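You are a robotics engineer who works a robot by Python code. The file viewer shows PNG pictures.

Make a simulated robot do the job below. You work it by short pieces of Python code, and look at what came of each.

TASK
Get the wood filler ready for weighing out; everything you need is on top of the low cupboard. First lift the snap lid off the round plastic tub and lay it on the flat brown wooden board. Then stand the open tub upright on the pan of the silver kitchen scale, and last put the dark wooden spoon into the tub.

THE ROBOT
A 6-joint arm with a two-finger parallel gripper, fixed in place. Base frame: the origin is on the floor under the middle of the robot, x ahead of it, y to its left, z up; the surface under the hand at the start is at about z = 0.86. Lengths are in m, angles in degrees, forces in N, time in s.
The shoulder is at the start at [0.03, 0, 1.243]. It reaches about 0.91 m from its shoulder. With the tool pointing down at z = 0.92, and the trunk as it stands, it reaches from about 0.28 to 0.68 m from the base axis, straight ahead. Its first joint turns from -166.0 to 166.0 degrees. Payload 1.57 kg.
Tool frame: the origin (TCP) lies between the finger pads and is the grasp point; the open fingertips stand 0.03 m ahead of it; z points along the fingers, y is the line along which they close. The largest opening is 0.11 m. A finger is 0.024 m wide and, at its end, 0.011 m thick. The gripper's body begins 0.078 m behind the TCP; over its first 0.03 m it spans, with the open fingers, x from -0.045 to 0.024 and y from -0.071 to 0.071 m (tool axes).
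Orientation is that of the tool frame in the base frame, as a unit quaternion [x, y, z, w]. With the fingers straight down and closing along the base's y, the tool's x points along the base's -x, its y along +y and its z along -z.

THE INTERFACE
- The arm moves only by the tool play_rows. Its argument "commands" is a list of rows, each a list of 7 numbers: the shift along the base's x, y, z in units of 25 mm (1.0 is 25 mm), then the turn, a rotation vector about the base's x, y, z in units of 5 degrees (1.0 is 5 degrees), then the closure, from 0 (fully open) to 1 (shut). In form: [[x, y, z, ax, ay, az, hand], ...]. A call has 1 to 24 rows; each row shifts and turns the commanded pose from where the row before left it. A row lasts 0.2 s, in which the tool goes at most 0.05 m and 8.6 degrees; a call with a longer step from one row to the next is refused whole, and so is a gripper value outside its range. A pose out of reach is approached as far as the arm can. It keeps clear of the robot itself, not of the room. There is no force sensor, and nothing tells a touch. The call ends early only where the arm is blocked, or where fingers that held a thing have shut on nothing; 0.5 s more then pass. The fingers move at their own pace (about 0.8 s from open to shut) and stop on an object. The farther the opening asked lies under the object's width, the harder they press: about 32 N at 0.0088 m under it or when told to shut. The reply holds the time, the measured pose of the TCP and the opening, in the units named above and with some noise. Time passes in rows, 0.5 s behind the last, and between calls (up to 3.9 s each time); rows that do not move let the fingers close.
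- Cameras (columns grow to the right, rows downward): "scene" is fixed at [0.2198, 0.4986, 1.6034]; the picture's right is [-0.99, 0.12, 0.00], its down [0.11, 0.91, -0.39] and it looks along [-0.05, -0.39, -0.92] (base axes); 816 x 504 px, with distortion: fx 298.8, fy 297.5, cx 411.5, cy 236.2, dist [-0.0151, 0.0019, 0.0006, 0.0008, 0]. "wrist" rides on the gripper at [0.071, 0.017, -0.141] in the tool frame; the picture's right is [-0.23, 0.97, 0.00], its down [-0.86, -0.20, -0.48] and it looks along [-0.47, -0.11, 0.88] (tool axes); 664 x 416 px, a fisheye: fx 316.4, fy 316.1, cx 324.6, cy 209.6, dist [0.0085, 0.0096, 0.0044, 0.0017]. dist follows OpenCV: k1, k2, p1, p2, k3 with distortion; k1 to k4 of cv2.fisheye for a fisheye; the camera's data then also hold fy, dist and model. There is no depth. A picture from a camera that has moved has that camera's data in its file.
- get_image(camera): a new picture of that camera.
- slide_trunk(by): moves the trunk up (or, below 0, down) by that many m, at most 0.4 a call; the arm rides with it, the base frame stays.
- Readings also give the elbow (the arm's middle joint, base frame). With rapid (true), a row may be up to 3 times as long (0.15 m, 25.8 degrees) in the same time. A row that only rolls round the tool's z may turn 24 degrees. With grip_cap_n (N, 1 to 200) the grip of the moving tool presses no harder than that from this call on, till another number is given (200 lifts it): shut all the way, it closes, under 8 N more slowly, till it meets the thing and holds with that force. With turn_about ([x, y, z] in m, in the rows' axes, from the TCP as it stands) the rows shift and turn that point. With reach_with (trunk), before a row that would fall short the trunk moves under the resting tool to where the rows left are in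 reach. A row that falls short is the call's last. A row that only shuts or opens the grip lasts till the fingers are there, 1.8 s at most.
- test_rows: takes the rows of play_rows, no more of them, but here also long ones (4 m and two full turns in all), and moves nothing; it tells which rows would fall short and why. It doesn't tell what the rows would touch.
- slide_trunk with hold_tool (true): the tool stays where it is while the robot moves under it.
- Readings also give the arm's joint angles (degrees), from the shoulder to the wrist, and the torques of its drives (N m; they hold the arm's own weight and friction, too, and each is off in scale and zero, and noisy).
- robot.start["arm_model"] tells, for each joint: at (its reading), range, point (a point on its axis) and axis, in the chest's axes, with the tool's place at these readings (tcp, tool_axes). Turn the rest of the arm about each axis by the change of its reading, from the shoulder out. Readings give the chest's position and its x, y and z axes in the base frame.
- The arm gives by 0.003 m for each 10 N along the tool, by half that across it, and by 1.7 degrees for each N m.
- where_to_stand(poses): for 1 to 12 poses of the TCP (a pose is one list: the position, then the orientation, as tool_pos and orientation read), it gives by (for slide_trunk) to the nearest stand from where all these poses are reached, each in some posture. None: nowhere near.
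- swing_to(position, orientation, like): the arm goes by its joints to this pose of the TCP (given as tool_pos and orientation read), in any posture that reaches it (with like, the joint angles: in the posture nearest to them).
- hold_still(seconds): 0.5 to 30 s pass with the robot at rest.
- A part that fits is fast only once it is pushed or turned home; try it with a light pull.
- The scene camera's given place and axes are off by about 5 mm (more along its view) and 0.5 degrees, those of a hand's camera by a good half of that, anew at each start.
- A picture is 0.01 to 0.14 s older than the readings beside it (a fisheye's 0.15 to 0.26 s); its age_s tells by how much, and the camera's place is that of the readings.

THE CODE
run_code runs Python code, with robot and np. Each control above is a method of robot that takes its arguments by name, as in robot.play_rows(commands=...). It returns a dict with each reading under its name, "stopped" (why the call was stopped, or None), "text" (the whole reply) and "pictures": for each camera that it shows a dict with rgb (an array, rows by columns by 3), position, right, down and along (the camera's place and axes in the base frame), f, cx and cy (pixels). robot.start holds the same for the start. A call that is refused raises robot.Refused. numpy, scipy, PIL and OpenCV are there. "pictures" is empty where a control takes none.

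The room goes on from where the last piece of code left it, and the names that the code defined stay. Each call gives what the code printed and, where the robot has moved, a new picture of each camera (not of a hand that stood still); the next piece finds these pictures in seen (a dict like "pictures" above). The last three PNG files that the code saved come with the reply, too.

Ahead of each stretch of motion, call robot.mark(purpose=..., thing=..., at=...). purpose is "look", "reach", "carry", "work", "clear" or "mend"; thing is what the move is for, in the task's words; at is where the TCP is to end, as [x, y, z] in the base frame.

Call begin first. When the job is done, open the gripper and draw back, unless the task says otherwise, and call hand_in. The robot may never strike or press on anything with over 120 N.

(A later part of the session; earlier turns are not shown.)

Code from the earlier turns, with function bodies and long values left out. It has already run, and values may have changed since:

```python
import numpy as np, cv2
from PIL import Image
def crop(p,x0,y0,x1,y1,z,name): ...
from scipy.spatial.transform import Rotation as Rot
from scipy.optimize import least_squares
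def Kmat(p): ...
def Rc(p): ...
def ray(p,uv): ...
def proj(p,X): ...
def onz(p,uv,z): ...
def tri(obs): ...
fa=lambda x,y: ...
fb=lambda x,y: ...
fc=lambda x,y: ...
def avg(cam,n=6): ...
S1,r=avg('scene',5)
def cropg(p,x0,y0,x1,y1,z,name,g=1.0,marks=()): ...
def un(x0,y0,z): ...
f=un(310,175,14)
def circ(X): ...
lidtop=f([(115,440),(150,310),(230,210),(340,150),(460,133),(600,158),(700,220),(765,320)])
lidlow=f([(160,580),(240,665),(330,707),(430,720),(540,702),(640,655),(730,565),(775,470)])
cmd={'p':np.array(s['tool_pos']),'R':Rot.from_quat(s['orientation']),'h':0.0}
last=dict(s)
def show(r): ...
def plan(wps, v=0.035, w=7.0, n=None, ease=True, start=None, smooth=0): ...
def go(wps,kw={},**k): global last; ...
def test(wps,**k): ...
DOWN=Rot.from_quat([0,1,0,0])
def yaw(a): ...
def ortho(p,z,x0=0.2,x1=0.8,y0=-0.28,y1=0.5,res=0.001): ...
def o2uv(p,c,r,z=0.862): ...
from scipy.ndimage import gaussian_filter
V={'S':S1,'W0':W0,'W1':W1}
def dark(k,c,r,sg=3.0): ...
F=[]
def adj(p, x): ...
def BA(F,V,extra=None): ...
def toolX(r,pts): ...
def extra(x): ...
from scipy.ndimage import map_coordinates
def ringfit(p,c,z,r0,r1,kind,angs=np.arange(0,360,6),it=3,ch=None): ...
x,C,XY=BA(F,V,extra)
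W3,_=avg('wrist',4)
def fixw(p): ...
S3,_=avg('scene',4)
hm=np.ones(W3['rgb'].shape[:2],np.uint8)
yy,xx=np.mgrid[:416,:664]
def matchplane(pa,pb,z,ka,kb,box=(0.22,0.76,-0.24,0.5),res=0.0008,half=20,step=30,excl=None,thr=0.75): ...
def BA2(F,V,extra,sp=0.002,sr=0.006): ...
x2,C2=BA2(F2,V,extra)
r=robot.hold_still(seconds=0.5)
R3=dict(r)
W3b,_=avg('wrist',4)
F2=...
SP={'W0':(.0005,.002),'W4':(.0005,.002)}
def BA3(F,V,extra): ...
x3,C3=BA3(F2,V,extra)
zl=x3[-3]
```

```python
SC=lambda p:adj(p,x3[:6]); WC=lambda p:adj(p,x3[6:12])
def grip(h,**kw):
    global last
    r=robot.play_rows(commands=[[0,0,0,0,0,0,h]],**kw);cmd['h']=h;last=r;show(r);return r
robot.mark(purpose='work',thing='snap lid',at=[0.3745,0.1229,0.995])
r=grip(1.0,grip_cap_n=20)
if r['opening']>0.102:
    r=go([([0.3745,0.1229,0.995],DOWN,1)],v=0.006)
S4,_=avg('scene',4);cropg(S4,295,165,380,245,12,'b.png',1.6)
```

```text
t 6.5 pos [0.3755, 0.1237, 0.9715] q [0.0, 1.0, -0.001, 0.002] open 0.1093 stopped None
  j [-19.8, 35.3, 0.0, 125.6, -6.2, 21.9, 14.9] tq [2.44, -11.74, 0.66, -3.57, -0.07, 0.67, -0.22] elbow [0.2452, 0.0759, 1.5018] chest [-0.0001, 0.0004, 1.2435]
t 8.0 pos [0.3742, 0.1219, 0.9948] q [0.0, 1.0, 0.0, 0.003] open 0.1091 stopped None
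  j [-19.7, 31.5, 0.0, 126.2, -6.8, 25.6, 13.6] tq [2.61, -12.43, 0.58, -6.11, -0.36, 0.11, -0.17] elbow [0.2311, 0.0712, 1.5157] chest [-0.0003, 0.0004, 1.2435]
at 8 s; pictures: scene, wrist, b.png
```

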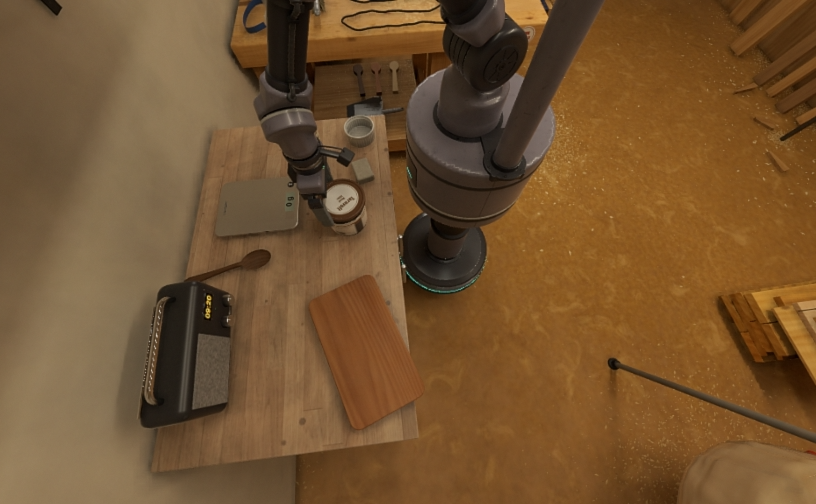

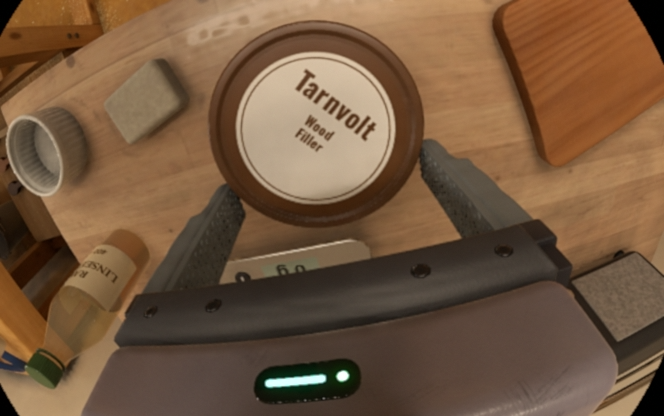

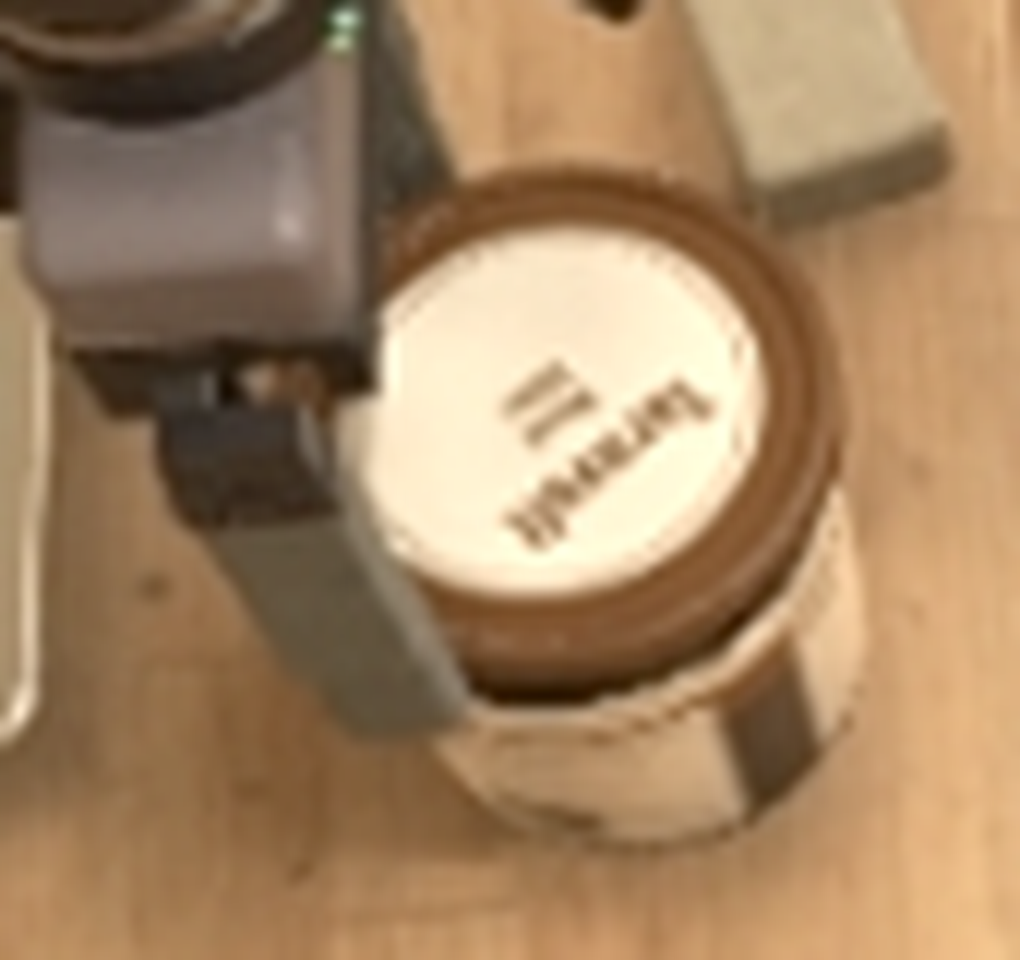

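```python
ims=[]
for z in(0.872,0.880):
    row=[]
    for k in('S','W1','W4'):
        o=np.clip(ortho(C3[k],z,0.27,0.47,0.26,0.46,0.0005)*1.5,0,255).astype(np.uint8)
        for g in range(0,400,50): o[g,:]=o[g,:]*0.7;o[:,g]=o[:,g]*0.7
        row.append(o)
    ims.append(np.hstack(row))
Image.fromarray(np.vstack(ims)).save('a.png')
def prof(p,z,a,b,n=300):
    X=np.c_[np.linspace(a,b,n),np.full(n,z)];uv=proj(p,X);return X,np.stack([map_coordinates(p['rgb'][...,c].astype(float),uv[:,::-1].T,order=1) for c in range(3)],1)
for k in('S','W1','W4'):
    X,I=prof(C3[k],0.876,[0.37,0.295],[0.37,0.325],16);print(k);print(np.c_[X[:,1],I].round(3).T)
B=onz(C3['S'],[fa(535,668),fa(725,580),fa(888,940),fa(675,1055)],0.877);print(B,B.mean(0))
```

```text
S
[[  0.295   0.297   0.299   0.301   0.303   0.305   0.307   0.309   0.311
    0.313   0.315   0.317   0.319   0.321   0.323   0.325]
 [143.929 142.986 141.178 138.271 136.216 134.289 133.082 130.969 123.354
  114.94  114.29  117.256 120.246 121.012 122.568 123.89 ]
 [107.691 107.164 105.902 102.977 100.903  98.958  97.462  94.082  82.911
   70.76   67.78   68.855  70.328  71.488  73.072  74.698]
 [ 71.608  70.841  69.558  67.988  66.951  65.289  63.813  60.451  49.299
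   36.853  33.208  33.648  34.711  35.497  37.072  38.385]]
W1
[[  0.295   0.297   0.299   0.301   0.303   0.305   0.307   0.309   0.311
    0.313   0.315   0.317   0.319   0.321   0.323   0.325]
 [137.708 120.913 107.417  93.515  67.308  60.446  64.794  68.782  72.679
   79.037  98.702 122.858 133.894 136.793 139.518 142.685]
 [ 98.497  86.068  76.585  63.559  37.79   28.488  30.452  32.761  35.076
   38.438  52.824  71.236  78.458  79.34   80.059  82.685]
 [ 65.484  56.169  50.058  40.512  16.049   7.468   8.745  10.045  10.241
   11.694  21.678  35.163  39.797  38.97   39.56   41.255]]
W4
[[  0.295   0.297   0.299   0.301   0.303   0.305   0.307   0.309   0.311
    0.313   0.315   0.317   0.319   0.321   0.323   0.325]
 [139.177 128.813 112.8   102.823  83.955  59.65   61.671  65.132  70.76
   75.452 100.665 124.648 128.262 129.991 132.785 135.589]
 [100.369  92.686  80.231  73.647  55.955  29.123  29.639  31.132  34.944
   36.978  55.939  73.513  74.2    73.992  76.394  78.463]
 [ 65.583  61.124  52.175  48.22   33.29    8.629   8.486   9.25   10.996
   10.365  24.525  36.235  35.431  35.992  37.393  38.576]]
[[0.4455 0.3427 0.877 ]
 [0.2901 0.2874 0.877 ]
 [0.1919 0.5672 0.877 ]
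 [0.3463 0.6205 0.877 ]] [0.3185 0.4544 0.877 ]
at 8 s; pictures: a.png
```

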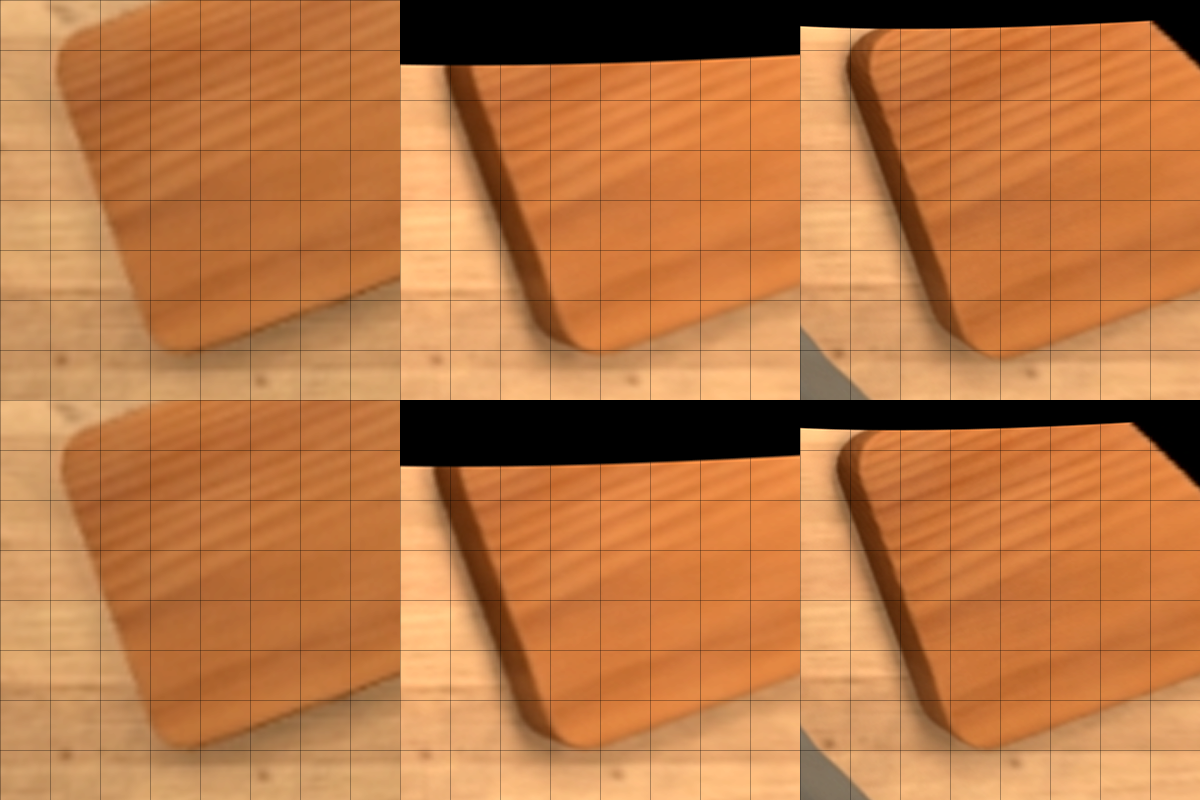

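```python
def multi(segs,kw={},dry=False):
    global last
    st=dict(cmd);rows=[]
    for wps,k in segs:
        rr,st=plan(wps,start=st,**k);rows+=rr
    if dry:
        print(len(rows),robot.test_rows(commands=rows[:24])['text']);return
    assert len(rows)<=24,len(rows)
    r=robot.play_rows(commands=rows,**kw);last=r
    if r['stopped']:
        print(r['text']);cmd.update(p=np.array(r['tool_pos']),R=Rot.from_quat(r['orientation']),h=st['h'])
    else: cmd.update(st);show(r)
    return r
tgt=[0.356,0.436,0.909]
segs=[([([0.373,0.16,1.003],DOWN,1),([0.366,0.28,0.998],DOWN,1),([0.358,0.41,0.95],DOWN,1),([0.356,0.436,0.921],DOWN,1)],dict(v=0.033,smooth=2)),([(tgt,DOWN,1)],dict(n=3,ease=False))]
multi(segs,dry=True)
robot.mark(purpose='carry',thing='snap lid',at=tgt)
r=multi(segs)
S5,_=avg('scene',5);cropg(S5,305,170,380,245,12,'a.png',1.6)
W5,_=avg('wrist',2)
```

```text
15 every row is in reach
time: 12.0
tool_pos: [0.355, 0.4363, 0.9123]
orientation: [0.002, 1.0, -0.001, 0.0]
opening: 0.0845
joint angles: [-53.3, 60.7, 0.0, 80.5, -11.8, 45.1, 41.8]
joint torques: [2.34, -19.11, 0.45, -7.55, -0.32, -0.01, -0.13]
elbow: [0.2214, 0.2538, 1.3789]
joints allow a turn about the tool's z of: [130.0, -210.0]
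trunk travel left (down, up): [-0.236, 0.354]
chest position: [-0.0003, 0.0002, 1.2434]
chest axes: [[1.0, 0.0, 0.0001], [0.0, 1.0, 0.0003], [-0.0001, -0.0003, 1.0]]
stopped in row 15: the held thing left the tool; the commanded pose is now the measured one
at 13 s; pictures: scene, wrist, a.png
```

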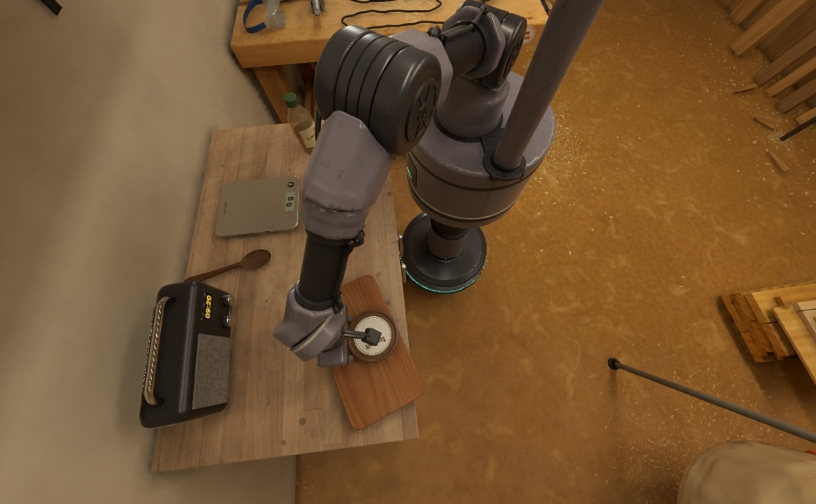

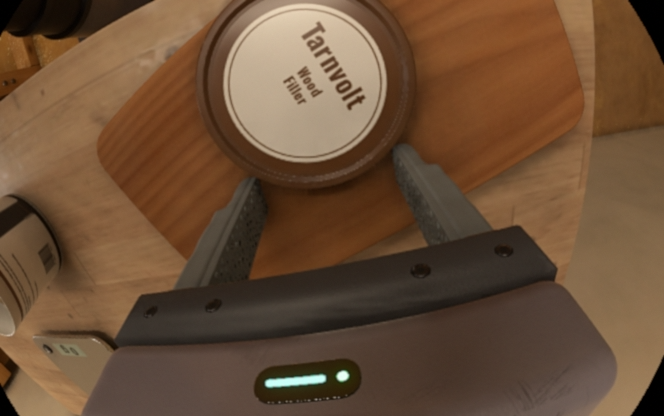

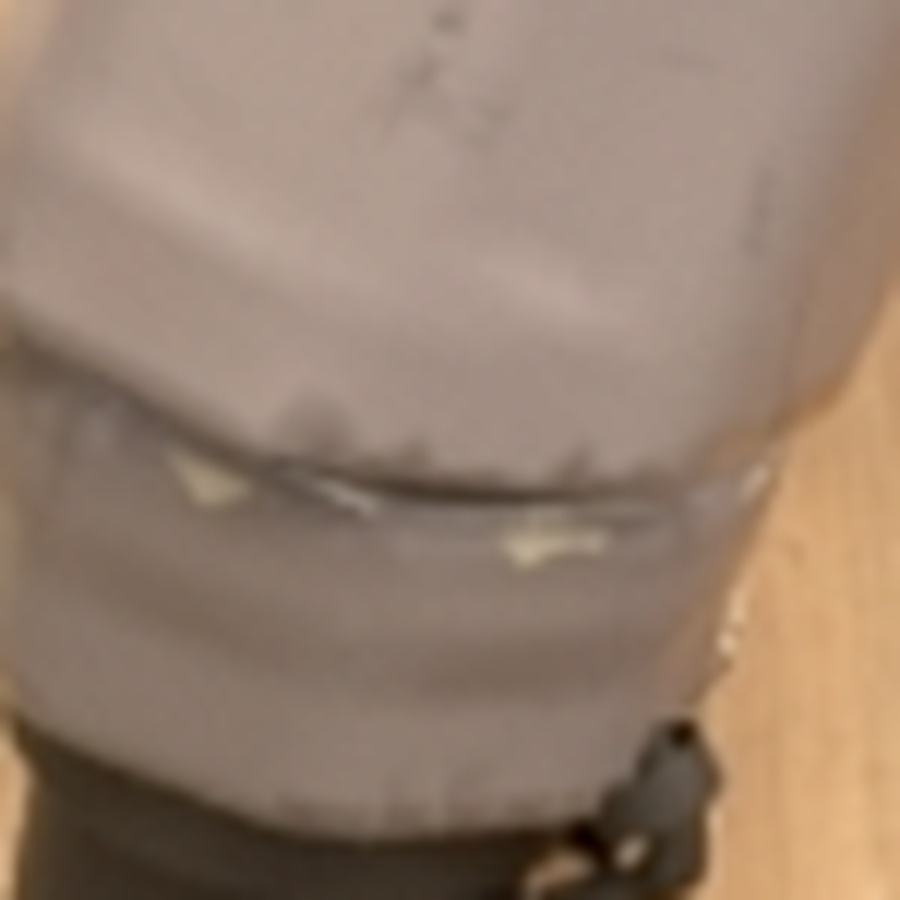

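```python
print(last['text'][:200])
W5,_=avg('wrist',3);W5c=WC(W5);print(W5['position'])
c0=onz(W5c,(305,83),0.888);print(c0)
for z in(0.884,0.888,0.892): print(z,ringfit(W5c,c0[:2],z,0.040,0.046,'fall'))
c=ringfit(W5c,c0[:2],0.888,0.040,0.046,'fall')[0]
for i in range(4):
    a,b=B[i,:2],B[(i+1)%4,:2];t=(b-a)/np.linalg.norm(b-a);print('edge dist',abs(t[0]*(c-a)[1]-t[1]*(c-a)[0]))
S5,_=avg('scene',4);cropg(S5,300,270,440,440,6,'a.png',1.5)
cropg(W5,0,170,130,400,4,'b.png',1.5)
Image.fromarray(W5['rgb']).save('c.png')
```

```text
time: 12.0
tool_pos: [0.355, 0.4363, 0.9123]
orientation: [0.002, 1.0, -0.001, 0.0]
opening: 0.0845
joint angles: [-53.3, 60.7, 0.0, 80.5, -11.8, 45.1, 41.8]
joint torques: [2.34, -19.11, 0.45, -7.55,
[0.2839 0.4526 1.0523]
[0.2976 0.4386 0.888 ]
0.884 (array([0.296 , 0.4392]), np.float64(0.043281112793754586), np.float64(0.0015117557742292096), 46)
0.888 (array([0.2945, 0.4395]), np.float64(0.04377218374483965), np.float64(0.0011250470691309103), 42)
0.892 (array([0.2932, 0.4392]), np.float64(0.043499315500530926), np.float64(0.0012174206741803783), 42)
edge dist 0.1418673077083495
edge dist 0.05452873449431402
edge dist 0.15410269370542992
edge dist 0.1096114646925593
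at 15 s; pictures: a.png, b.png, c.png
```

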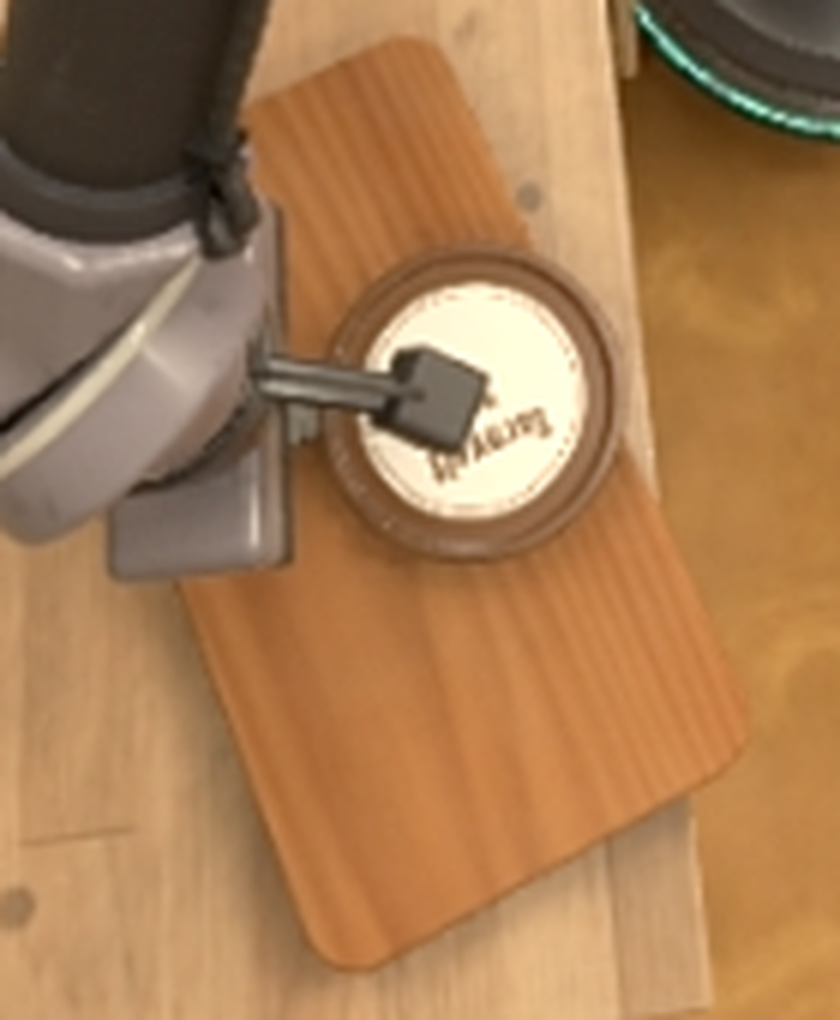

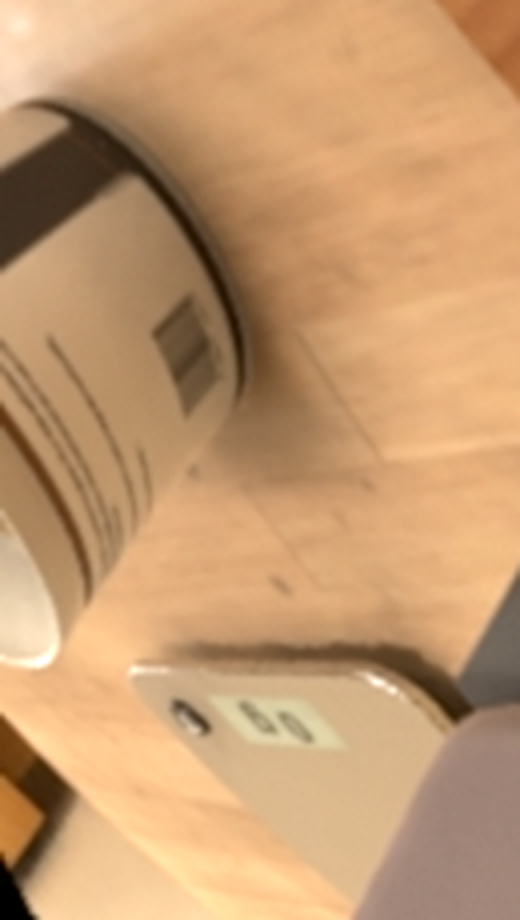

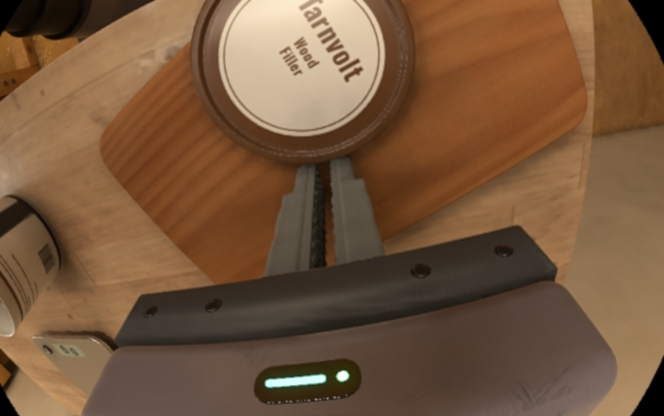

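```python
for z in(0.884,0.888,0.892): print(z,ringfit(W5c,[0.285,0.44],z,0.038,0.047,'fall'),ringfit(W5c,[0.285,0.44],z,0.036,0.0415,'dark'))
print(ringfit(C3['W4'],[0.344,0.1255],zl,0.036,0.0415,'dark'))
c=ringfit(W5c,[0.285,0.44],0.888,0.038,0.047,'fall')[0]
print(ringfit(SC(S5),[0.285,0.44],0.888,0.038,0.047,'fall'))
def edged(c):
    out=[]
    for i in range(4):
        a,b=B[i,:2],B[(i+1)%4,:2];t=(b-a)/np.linalg.norm(b-a);out.append(abs(t[0]*(c-a)[1]-t[1]*(c-a)[0]))
    return np.array(out)
print(edged(c),cmd)
```

```text
0.884 (array([0.2834, 0.4393]), np.float64(0.04343451701430689), np.float64(6.005651244317845e-05), 44) (array([0.2833, 0.4393]), np.float64(0.04033358270675905), np.float64(4.215773603592727e-05), 46)
0.888 (array([0.2834, 0.4396]), np.float64(0.04240386916060829), np.float64(6.216181547220714e-05), 44) (array([0.2833, 0.4396]), np.float64(0.039371412004404464), np.float64(4.796134247959403e-05), 46)
0.892 (array([0.2834, 0.4398]), np.float64(0.04135522676098985), np.float64(5.715977166899201e-05), 42) (array([0.2864, 0.4394]), np.float64(0.03991330565197511), np.float64(0.0006549305091989535), 39)
(array([0.3446, 0.1244]), np.float64(0.03909172758672914), np.float64(6.84329264988116e-05), 60)
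(array([0.2832, 0.4395]), np.float64(0.042492728214008735), np.float64(0.0003596399062812116), 59)
[0.1456 0.044  0.1504 0.1201] {'p': array([0.355 , 0.4363, 0.9123]), 'R': Rotation.from_matrix(array([[-1.   ,  0.004, -0.   ],
                            [ 0.004,  1.   , -0.002],
                            [-0.   , -0.002, -1.   ]])), 'h': 1}
at 15 s; pictures: none, as the robot has not moved
```

```python
h=1-0.036/0.11
tgt=[0.2545,0.4395,0.914]
segs=[([([0.358,0.4365,0.94],DOWN,0.9),([0.33,0.437,0.952],DOWN,0.8),([0.23,0.4395,0.952],DOWN,h),([0.205,0.4395,0.942],DOWN,h),([0.205,0.4395,0.914],DOWN,h)],dict(v=0.024)),([([0.208,0.4395,0.914],DOWN,h)],dict(n=1,ease=False)),([(tgt,DOWN,h)],dict(n=6))]
multi(segs,dry=True)
robot.mark(purpose='mend',thing='snap lid',at=tgt)
r=multi(segs)
S5,_=avg('scene',3);cropg(S5,300,270,440,440,6,'a.png',1.5)
W6,_=avg('wrist',2)
```

```text
18 every row is in reach
t 18.8 pos [0.2554, 0.4375, 0.9128] q [-0.003, 1.0, 0.003, 0.001] open 0.0363 stopped None
  j [-62.8, 54.6, 0.0, 95.2, -8.8, 34.6, 53.6] tq [2.0, -17.8, 0.38, -6.19, -0.38, -0.01, -0.12] elbow [0.1686, 0.2632, 1.4115] chest [-0.0001, 0.0005, 1.2435]
at 19 s; pictures: scene, wrist, a.png
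```

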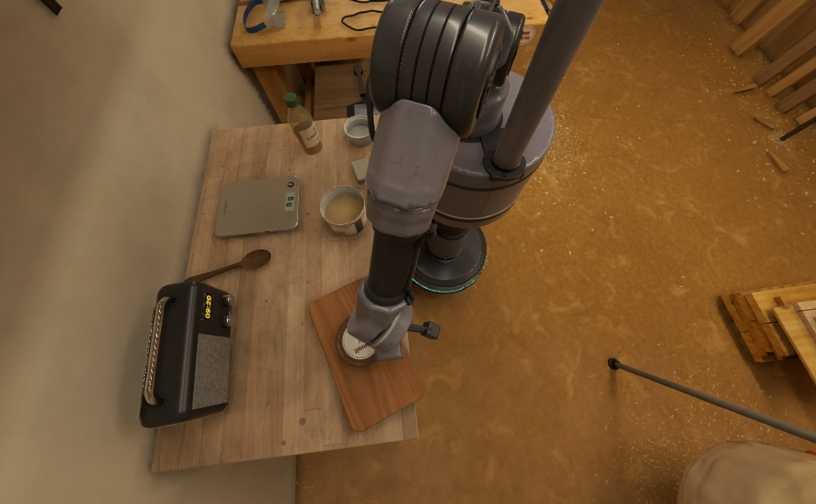

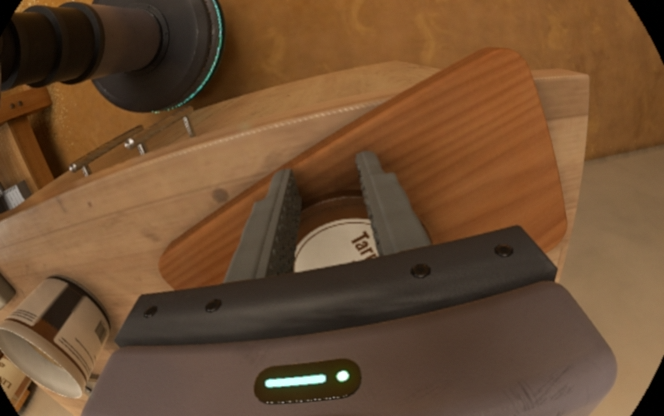

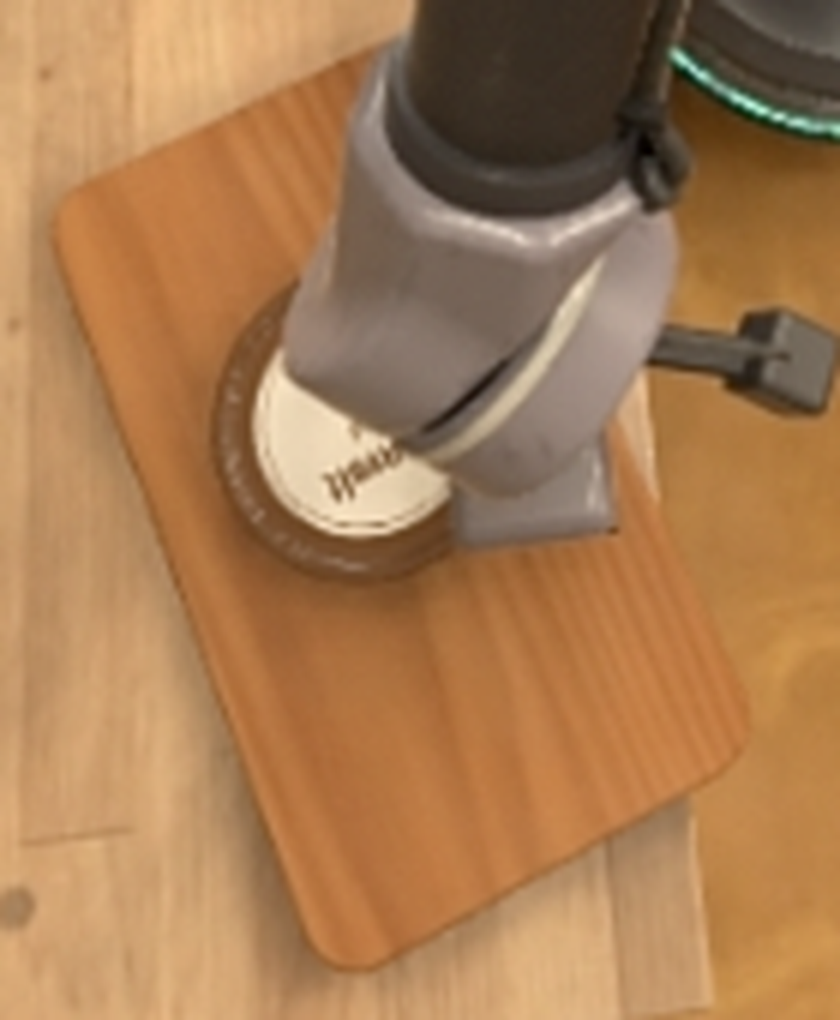

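```python
S6,_=avg('scene',6);S6c=SC(S6);W6,_=avg('wrist',4);W6c=WC(W6)
def ringpts(c,r,z,n=48):
    a=np.linspace(0,2*np.pi,n,endpoint=False);return np.c_[c[0]+r*np.cos(a),c[1]+r*np.sin(a),np.full(n,z)]
tc=[0.3446,0.1244]
cropg(S6,310,175,380,245,14,'a.png',1.5,marks=[(proj(S6c,ringpts(tc,0.055,0.948)),(255,0,0)),(proj(S6c,ringpts(tc,0.048,0.86)),(0,0,255)),(proj(S6c,ringpts(tc,0.049,0.90)),(0,255,0))])
cropg(W6,0,265,135,410,7,'b.png',1.6,marks=[(proj(W6c,ringpts(tc,0.055,0.948)),(255,0,0)),(proj(W6c,ringpts(tc,0.048,0.86)),(0,0,255))])
o=np.clip(ortho(C3['W0'],0.8782,0.45,0.8,-0.06,0.34,0.0004)*1.3,0,255).astype(np.uint8)
for g in range(0,875,125): o[g,:]=o[g,:]*0.7
for g in range(25,1000,125): o[:,g]=o[:,g]*0.7
Image.fromarray(o).save('c.png')
```

```text
at 19 s; pictures: a.png, b.png, c.png
```

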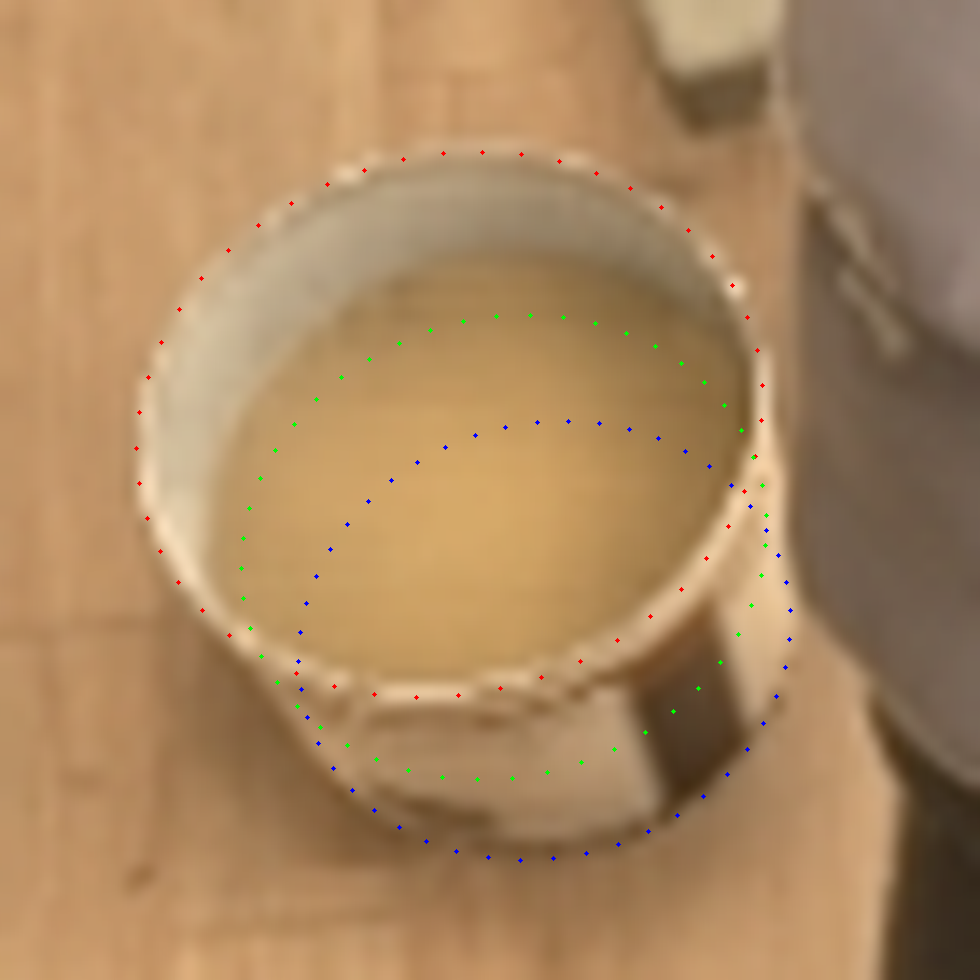

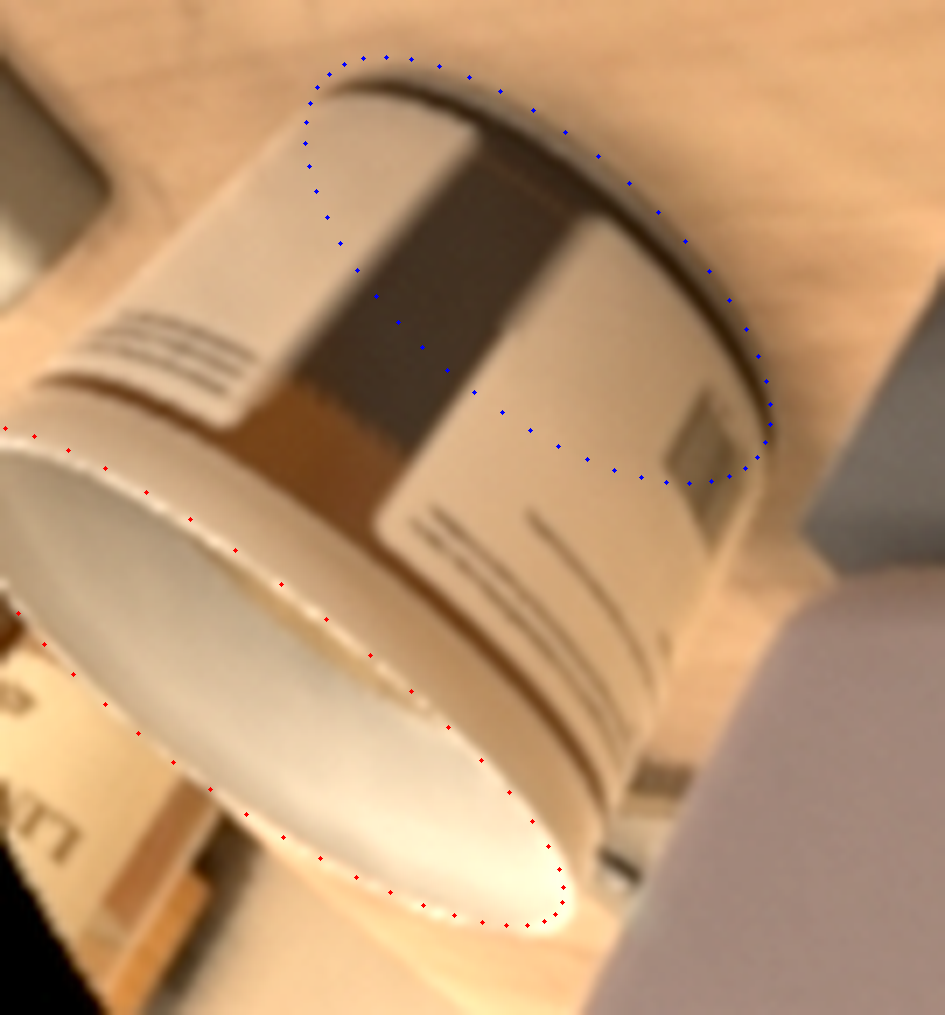

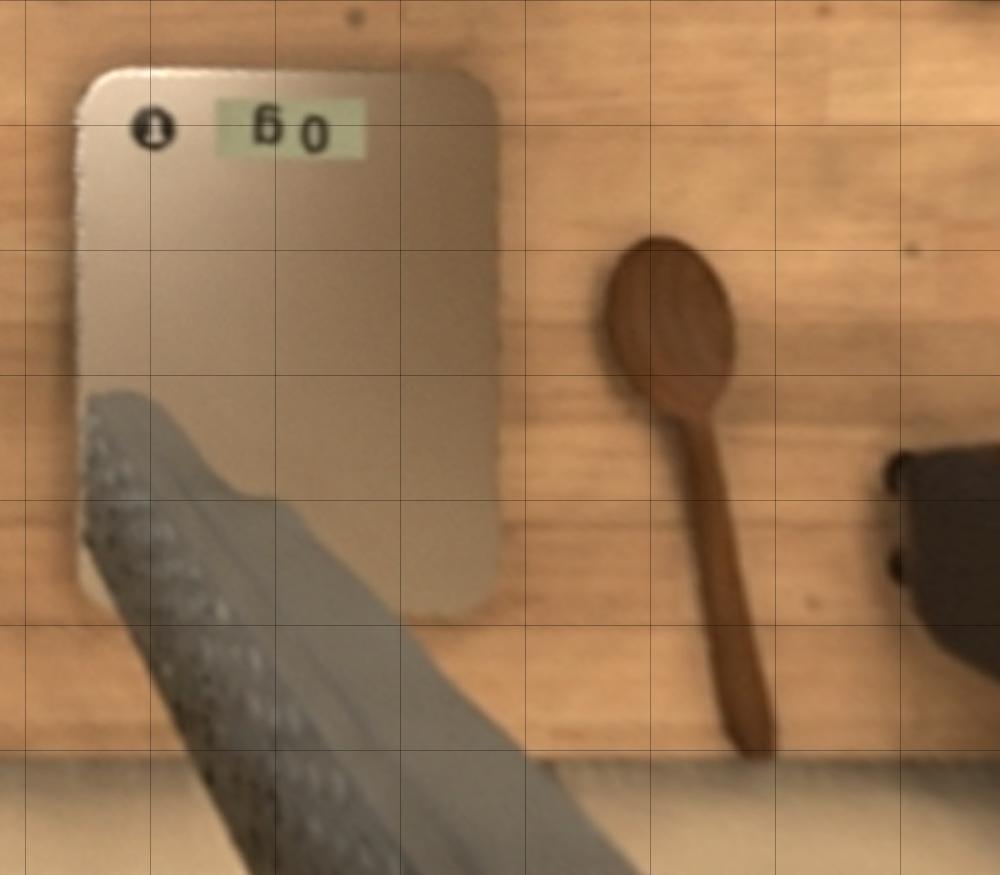

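```python
fe=f([(500,250),(400,272),(330,310),(240,410),(205,520),(640,275),(720,325)])
for z in(0.91,0.915,0.92,0.925): print(z,np.hypot(*(onz(S6c,fe,z)[:,:2]-tc).T),0.0535-0.096*(0.948-z))
RT=Rot.from_euler('x',-5.5,degrees=True)*DOWN;print(RT.apply([0,0,1]))
tgt=[0.3446,0.1800,0.957]
segs=[([([0.250,0.438,0.935],DOWN,h),([0.27,0.38,0.99],DOWN,h),([0.33,0.23,1.015],RT,h),([0.3446,0.185,1.007],RT,h)],dict(v=0.033,smooth=1)),([(tgt,RT,h)],dict(n=5))]
multi(segs,dry=True)
robot.mark(purpose='reach',thing='round plastic tub',at=tgt)
r=multi(segs)
S7,_=avg('scene',3);cropg(S7,290,160,440,440,4,'a.png',1.5)
W7,_=avg('wrist',2);cropg(W7,100,40,460,300,3,'b.png',1.2)
```

```text
0.91 [0.0575 0.057  0.0562 0.0542 0.0533 0.0568 0.0567] 0.04985200000000001
0.915 [0.0543 0.0537 0.0529 0.0517 0.0517 0.0546 0.0553] 0.05033200000000001
0.92 [0.0512 0.0504 0.0497 0.0492 0.0504 0.0524 0.054 ] 0.05081200000000001
0.925 [0.0482 0.047  0.0465 0.0468 0.0491 0.0503 0.0529] 0.051292000000000004
[ 0.     -0.0958 -0.9954]
17 every row is in reach
t 22.7 pos [0.3463, 0.1798, 0.9565] q [-0.002, 0.999, -0.046, -0.002] open 0.0363 stopped None
  j [-32.7, 38.6, 0.0, 123.3, -18.3, 24.8, 37.5] tq [2.26, -13.54, 0.31, -5.12, -0.36, 0.04, -0.17] elbow [0.233, 0.1322, 1.4894] chest [-0.0002, 0.0004, 1.2435]
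at 23 s; pictures: scene, wrist, a.png, b.png
```

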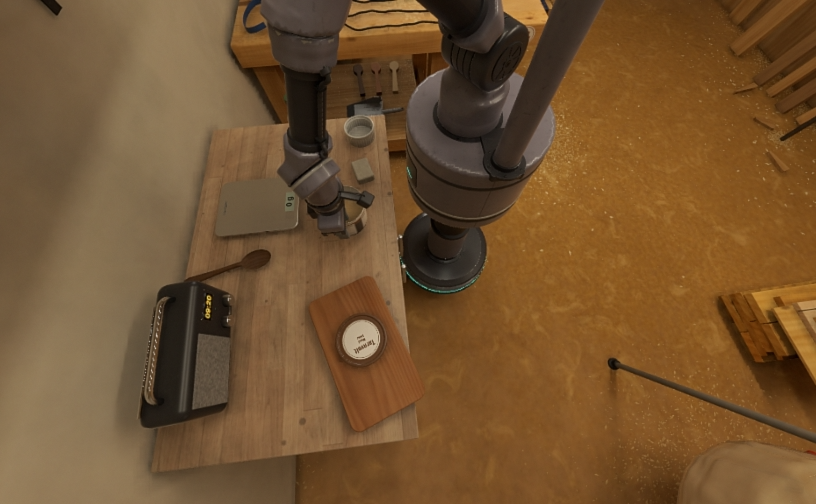

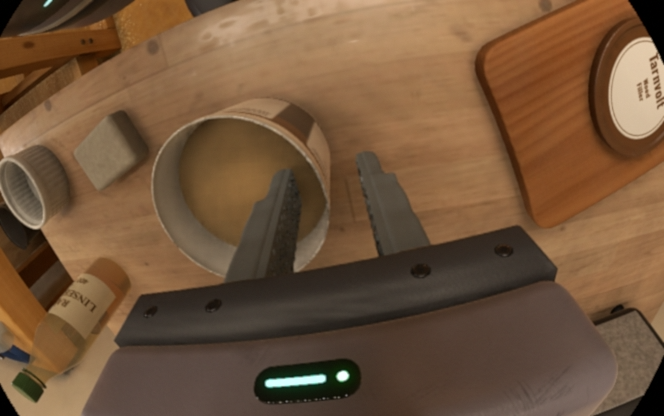

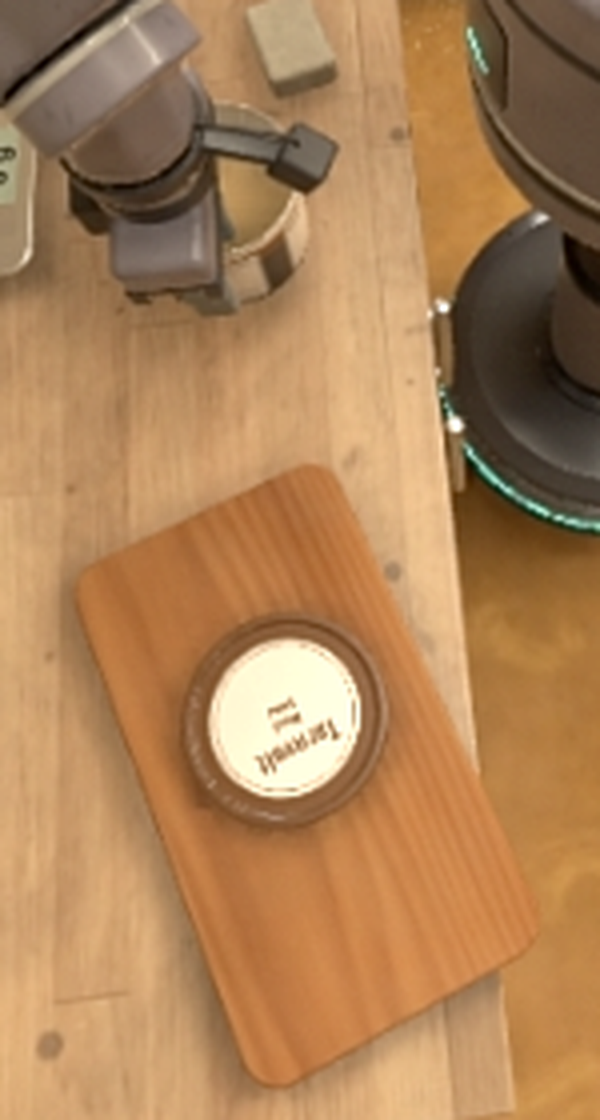

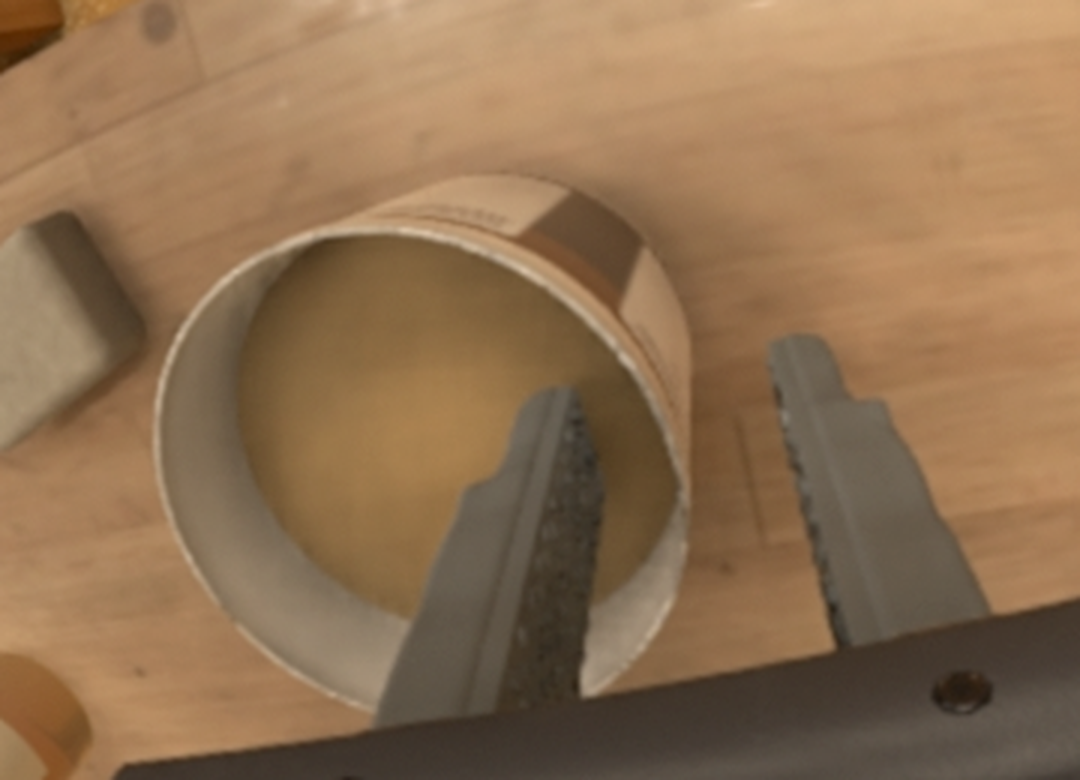

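```python
robot.mark(purpose='carry',thing='round plastic tub',at=[0.60,0.111,0.976])
r=grip(1.0,grip_cap_n=200);RG=dict(r)
W8,_=avg('wrist',3);W8c=WC(W8)
def rim3d(p,c,n=(0,0,1),R=0.0546,fitR=False,angs=np.arange(100,340,4),w=0.004):
    g=p['rgb'][...,2].astype(float);x=np.r_[c,n[0]/n[2],n[1]/n[2]]
    def basis(x):
        n=np.r_[x[3:5],1];n/=np.linalg.norm(n);a=np.cross([0,1,0],n);a/=np.linalg.norm(a);return a,np.cross(n,a),n
    for it in range(3):
        a,b,n=basis(x);UV=[]
        for t in np.radians(angs):
            rs=np.arange(R-w,R+w,0.0001);X=x[:3]+np.outer(rs,a*np.cos(t)+b*np.sin(t));uv=proj(p,X)
            I=map_coordinates(g,uv[:,::-1].T,order=3,mode='nearest');I=I-gaussian_filter(I,12);i=I.argmax()
            if 0<i<len(rs)-1: UV.append(uv[i])
        D=ray(p,UV)
        def res(x):
            a,b,n=basis(x);t=((x[:3]-p['position'])@n)/(D@n);X=p['position']+D*t[:,None];return (np.linalg.norm(X-x[:3],axis=1)-R)/0.0002
        so=least_squares(res,x,loss='cauchy',x_scale=[.001]*3+[.01]*2);x=so.x
    return x[:3],np.degrees(np.arctan(x[3:5])),np.median(abs(so.fun))*0.2,np.array(UV)
o=rim3d(W8c,[0.3446,0.1244,0.948]);print(o[:3])
if r['opening']<0.01:
    r=go([([0.352,0.178,1.002],RT,1)],v=0.012)
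    W9,_=avg('wrist',3);W9s=dict(W8c);W9s['rgb']=W9['rgb']
    o2=rim3d(W9s,o[0]);print(o2[:3])
    cropg(W9,100,40,460,300,3,'b.png',1.2,marks=[(o2[3],(255,0,0))])
cropg(W8,100,40,460,300,3,'a.png',1.2,marks=[(o[3],(255,0,0))])
```

```text
t 23.4 pos [0.3462, 0.1798, 0.9566] q [-0.002, 0.999, -0.04, -0.001] open 0.0049 stopped None
  j [-32.2, 38.4, 0.0, 123.8, -16.6, 23.8, 36.0] tq [2.82, -13.3, 0.69, -4.03, -0.54, 0.63, -0.09] elbow [0.2361, 0.1276, 1.4893] chest [-0.0001, 0.0005, 1.2435]
(array([0.3462, 0.1279, 0.9458]), array([-0.007 , -0.0055]), np.float64(0.06477415437249057))
t 25.4 pos [0.3529, 0.1788, 1.0017] q [-0.001, 0.999, -0.043, 0.001] open 0.0049 stopped None
  j [-31.7, 31.9, 0.0, 123.2, -17.5, 32.0, 31.7] tq [2.98, -15.39, 0.74, -7.68, -0.86, 0.48, -0.01] elbow [0.2102, 0.1112, 1.5142] chest [0.0002, 0.0009, 1.2434]
(array([0.346 , 0.1279, 0.9462]), array([-0.0481,  0.2237]), np.float64(0.07757516409867203))
at 25 s; pictures: scene, wrist, b.png, a.png
```

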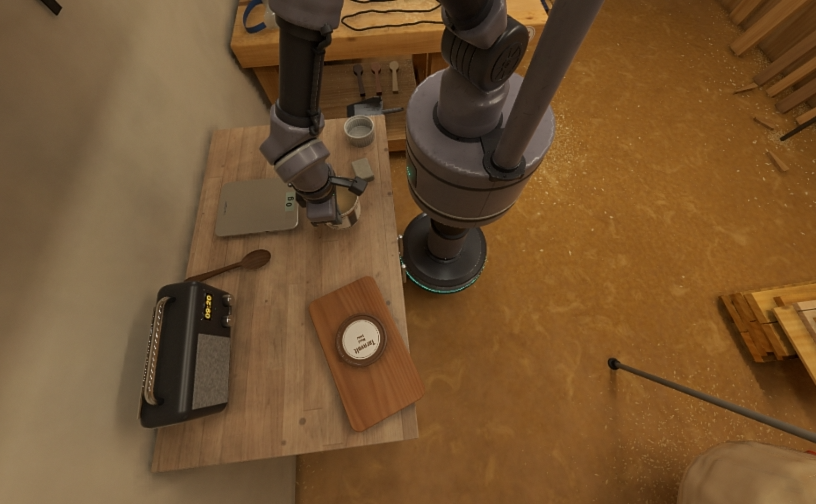

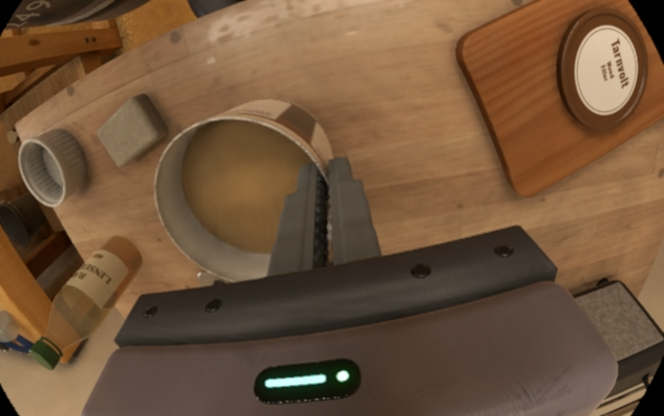

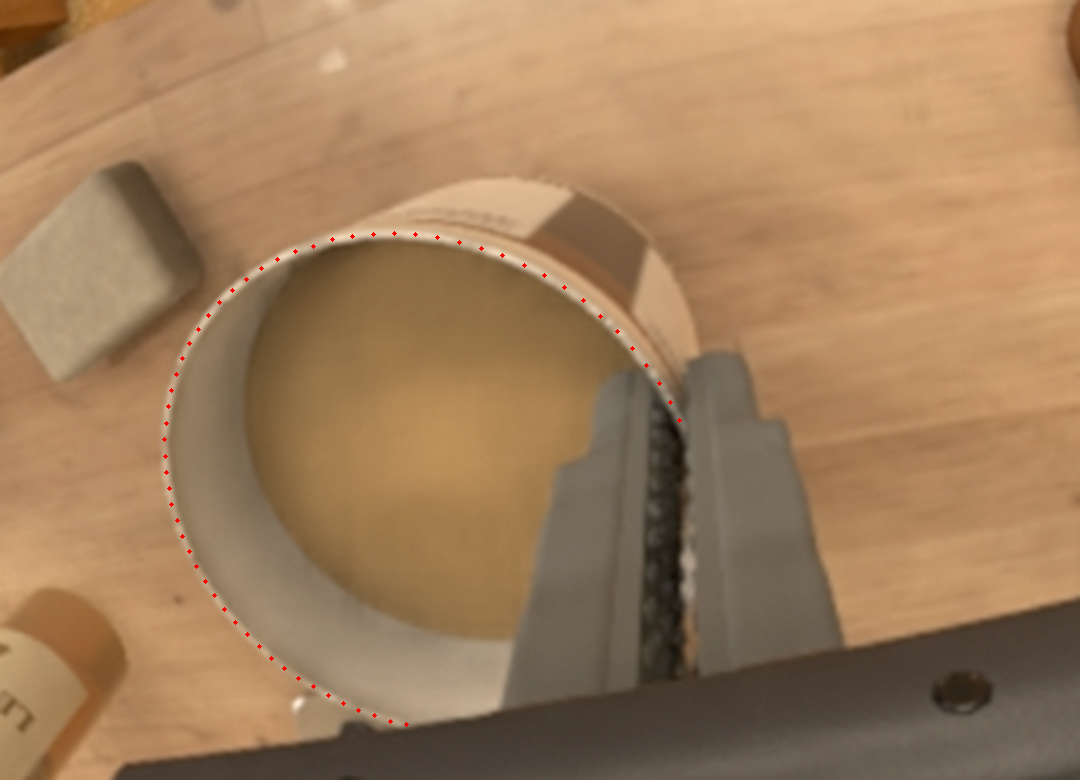

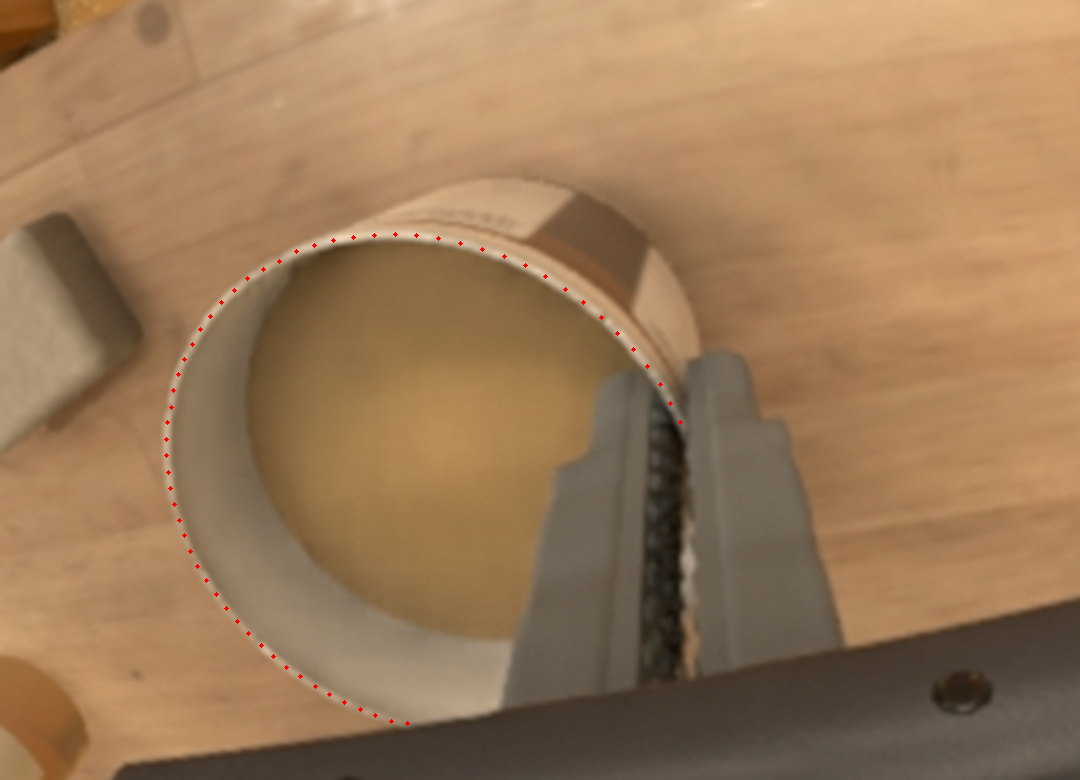

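```python
RT2=Rot.from_euler('x',-5.0,degrees=True)*DOWN
tgt=[0.600,0.1065,0.9752]
segs=[([([0.45,0.15,1.012],RT2,1),([0.57,0.115,1.008],RT2,1),([0.600,0.1065,0.988],RT2,1)],dict(v=0.028,smooth=1)),([(tgt,RT2,1)],dict(n=4))]
multi(segs,dry=True)
robot.mark(purpose='carry',thing='round plastic tub',at=tgt)
r=multi(segs)
S8,_=avg('scene',3);cropg(S8,180,140,340,300,6,'a.png',1.5)
W10,_=avg('wrist',2);cropg(W10,100,0,460,300,3,'b.png',1.2)
print(rim3d(WC(W10),[0.601,0.055,0.965])[:3])
```

```text
16 every row is in reach
t 28.9 pos [0.6012, 0.1061, 0.9749] q [0.0, 0.999, -0.044, 0.0] open 0.0049 stopped None
  j [-12.6, 59.6, 0.0, 68.9, -22.9, 61.8, -0.3] tq [2.16, -23.21, 0.51, -9.39, -0.82, 0.15, -0.19] elbow [0.3384, 0.0714, 1.386] chest [0.0002, 0.0005, 1.2435]
(array([0.6014, 0.0531, 0.9653]), array([-0.0438,  0.8467]), np.float64(0.08361541598079017))
at 29 s; pictures: scene, wrist, a.png, b.png
```

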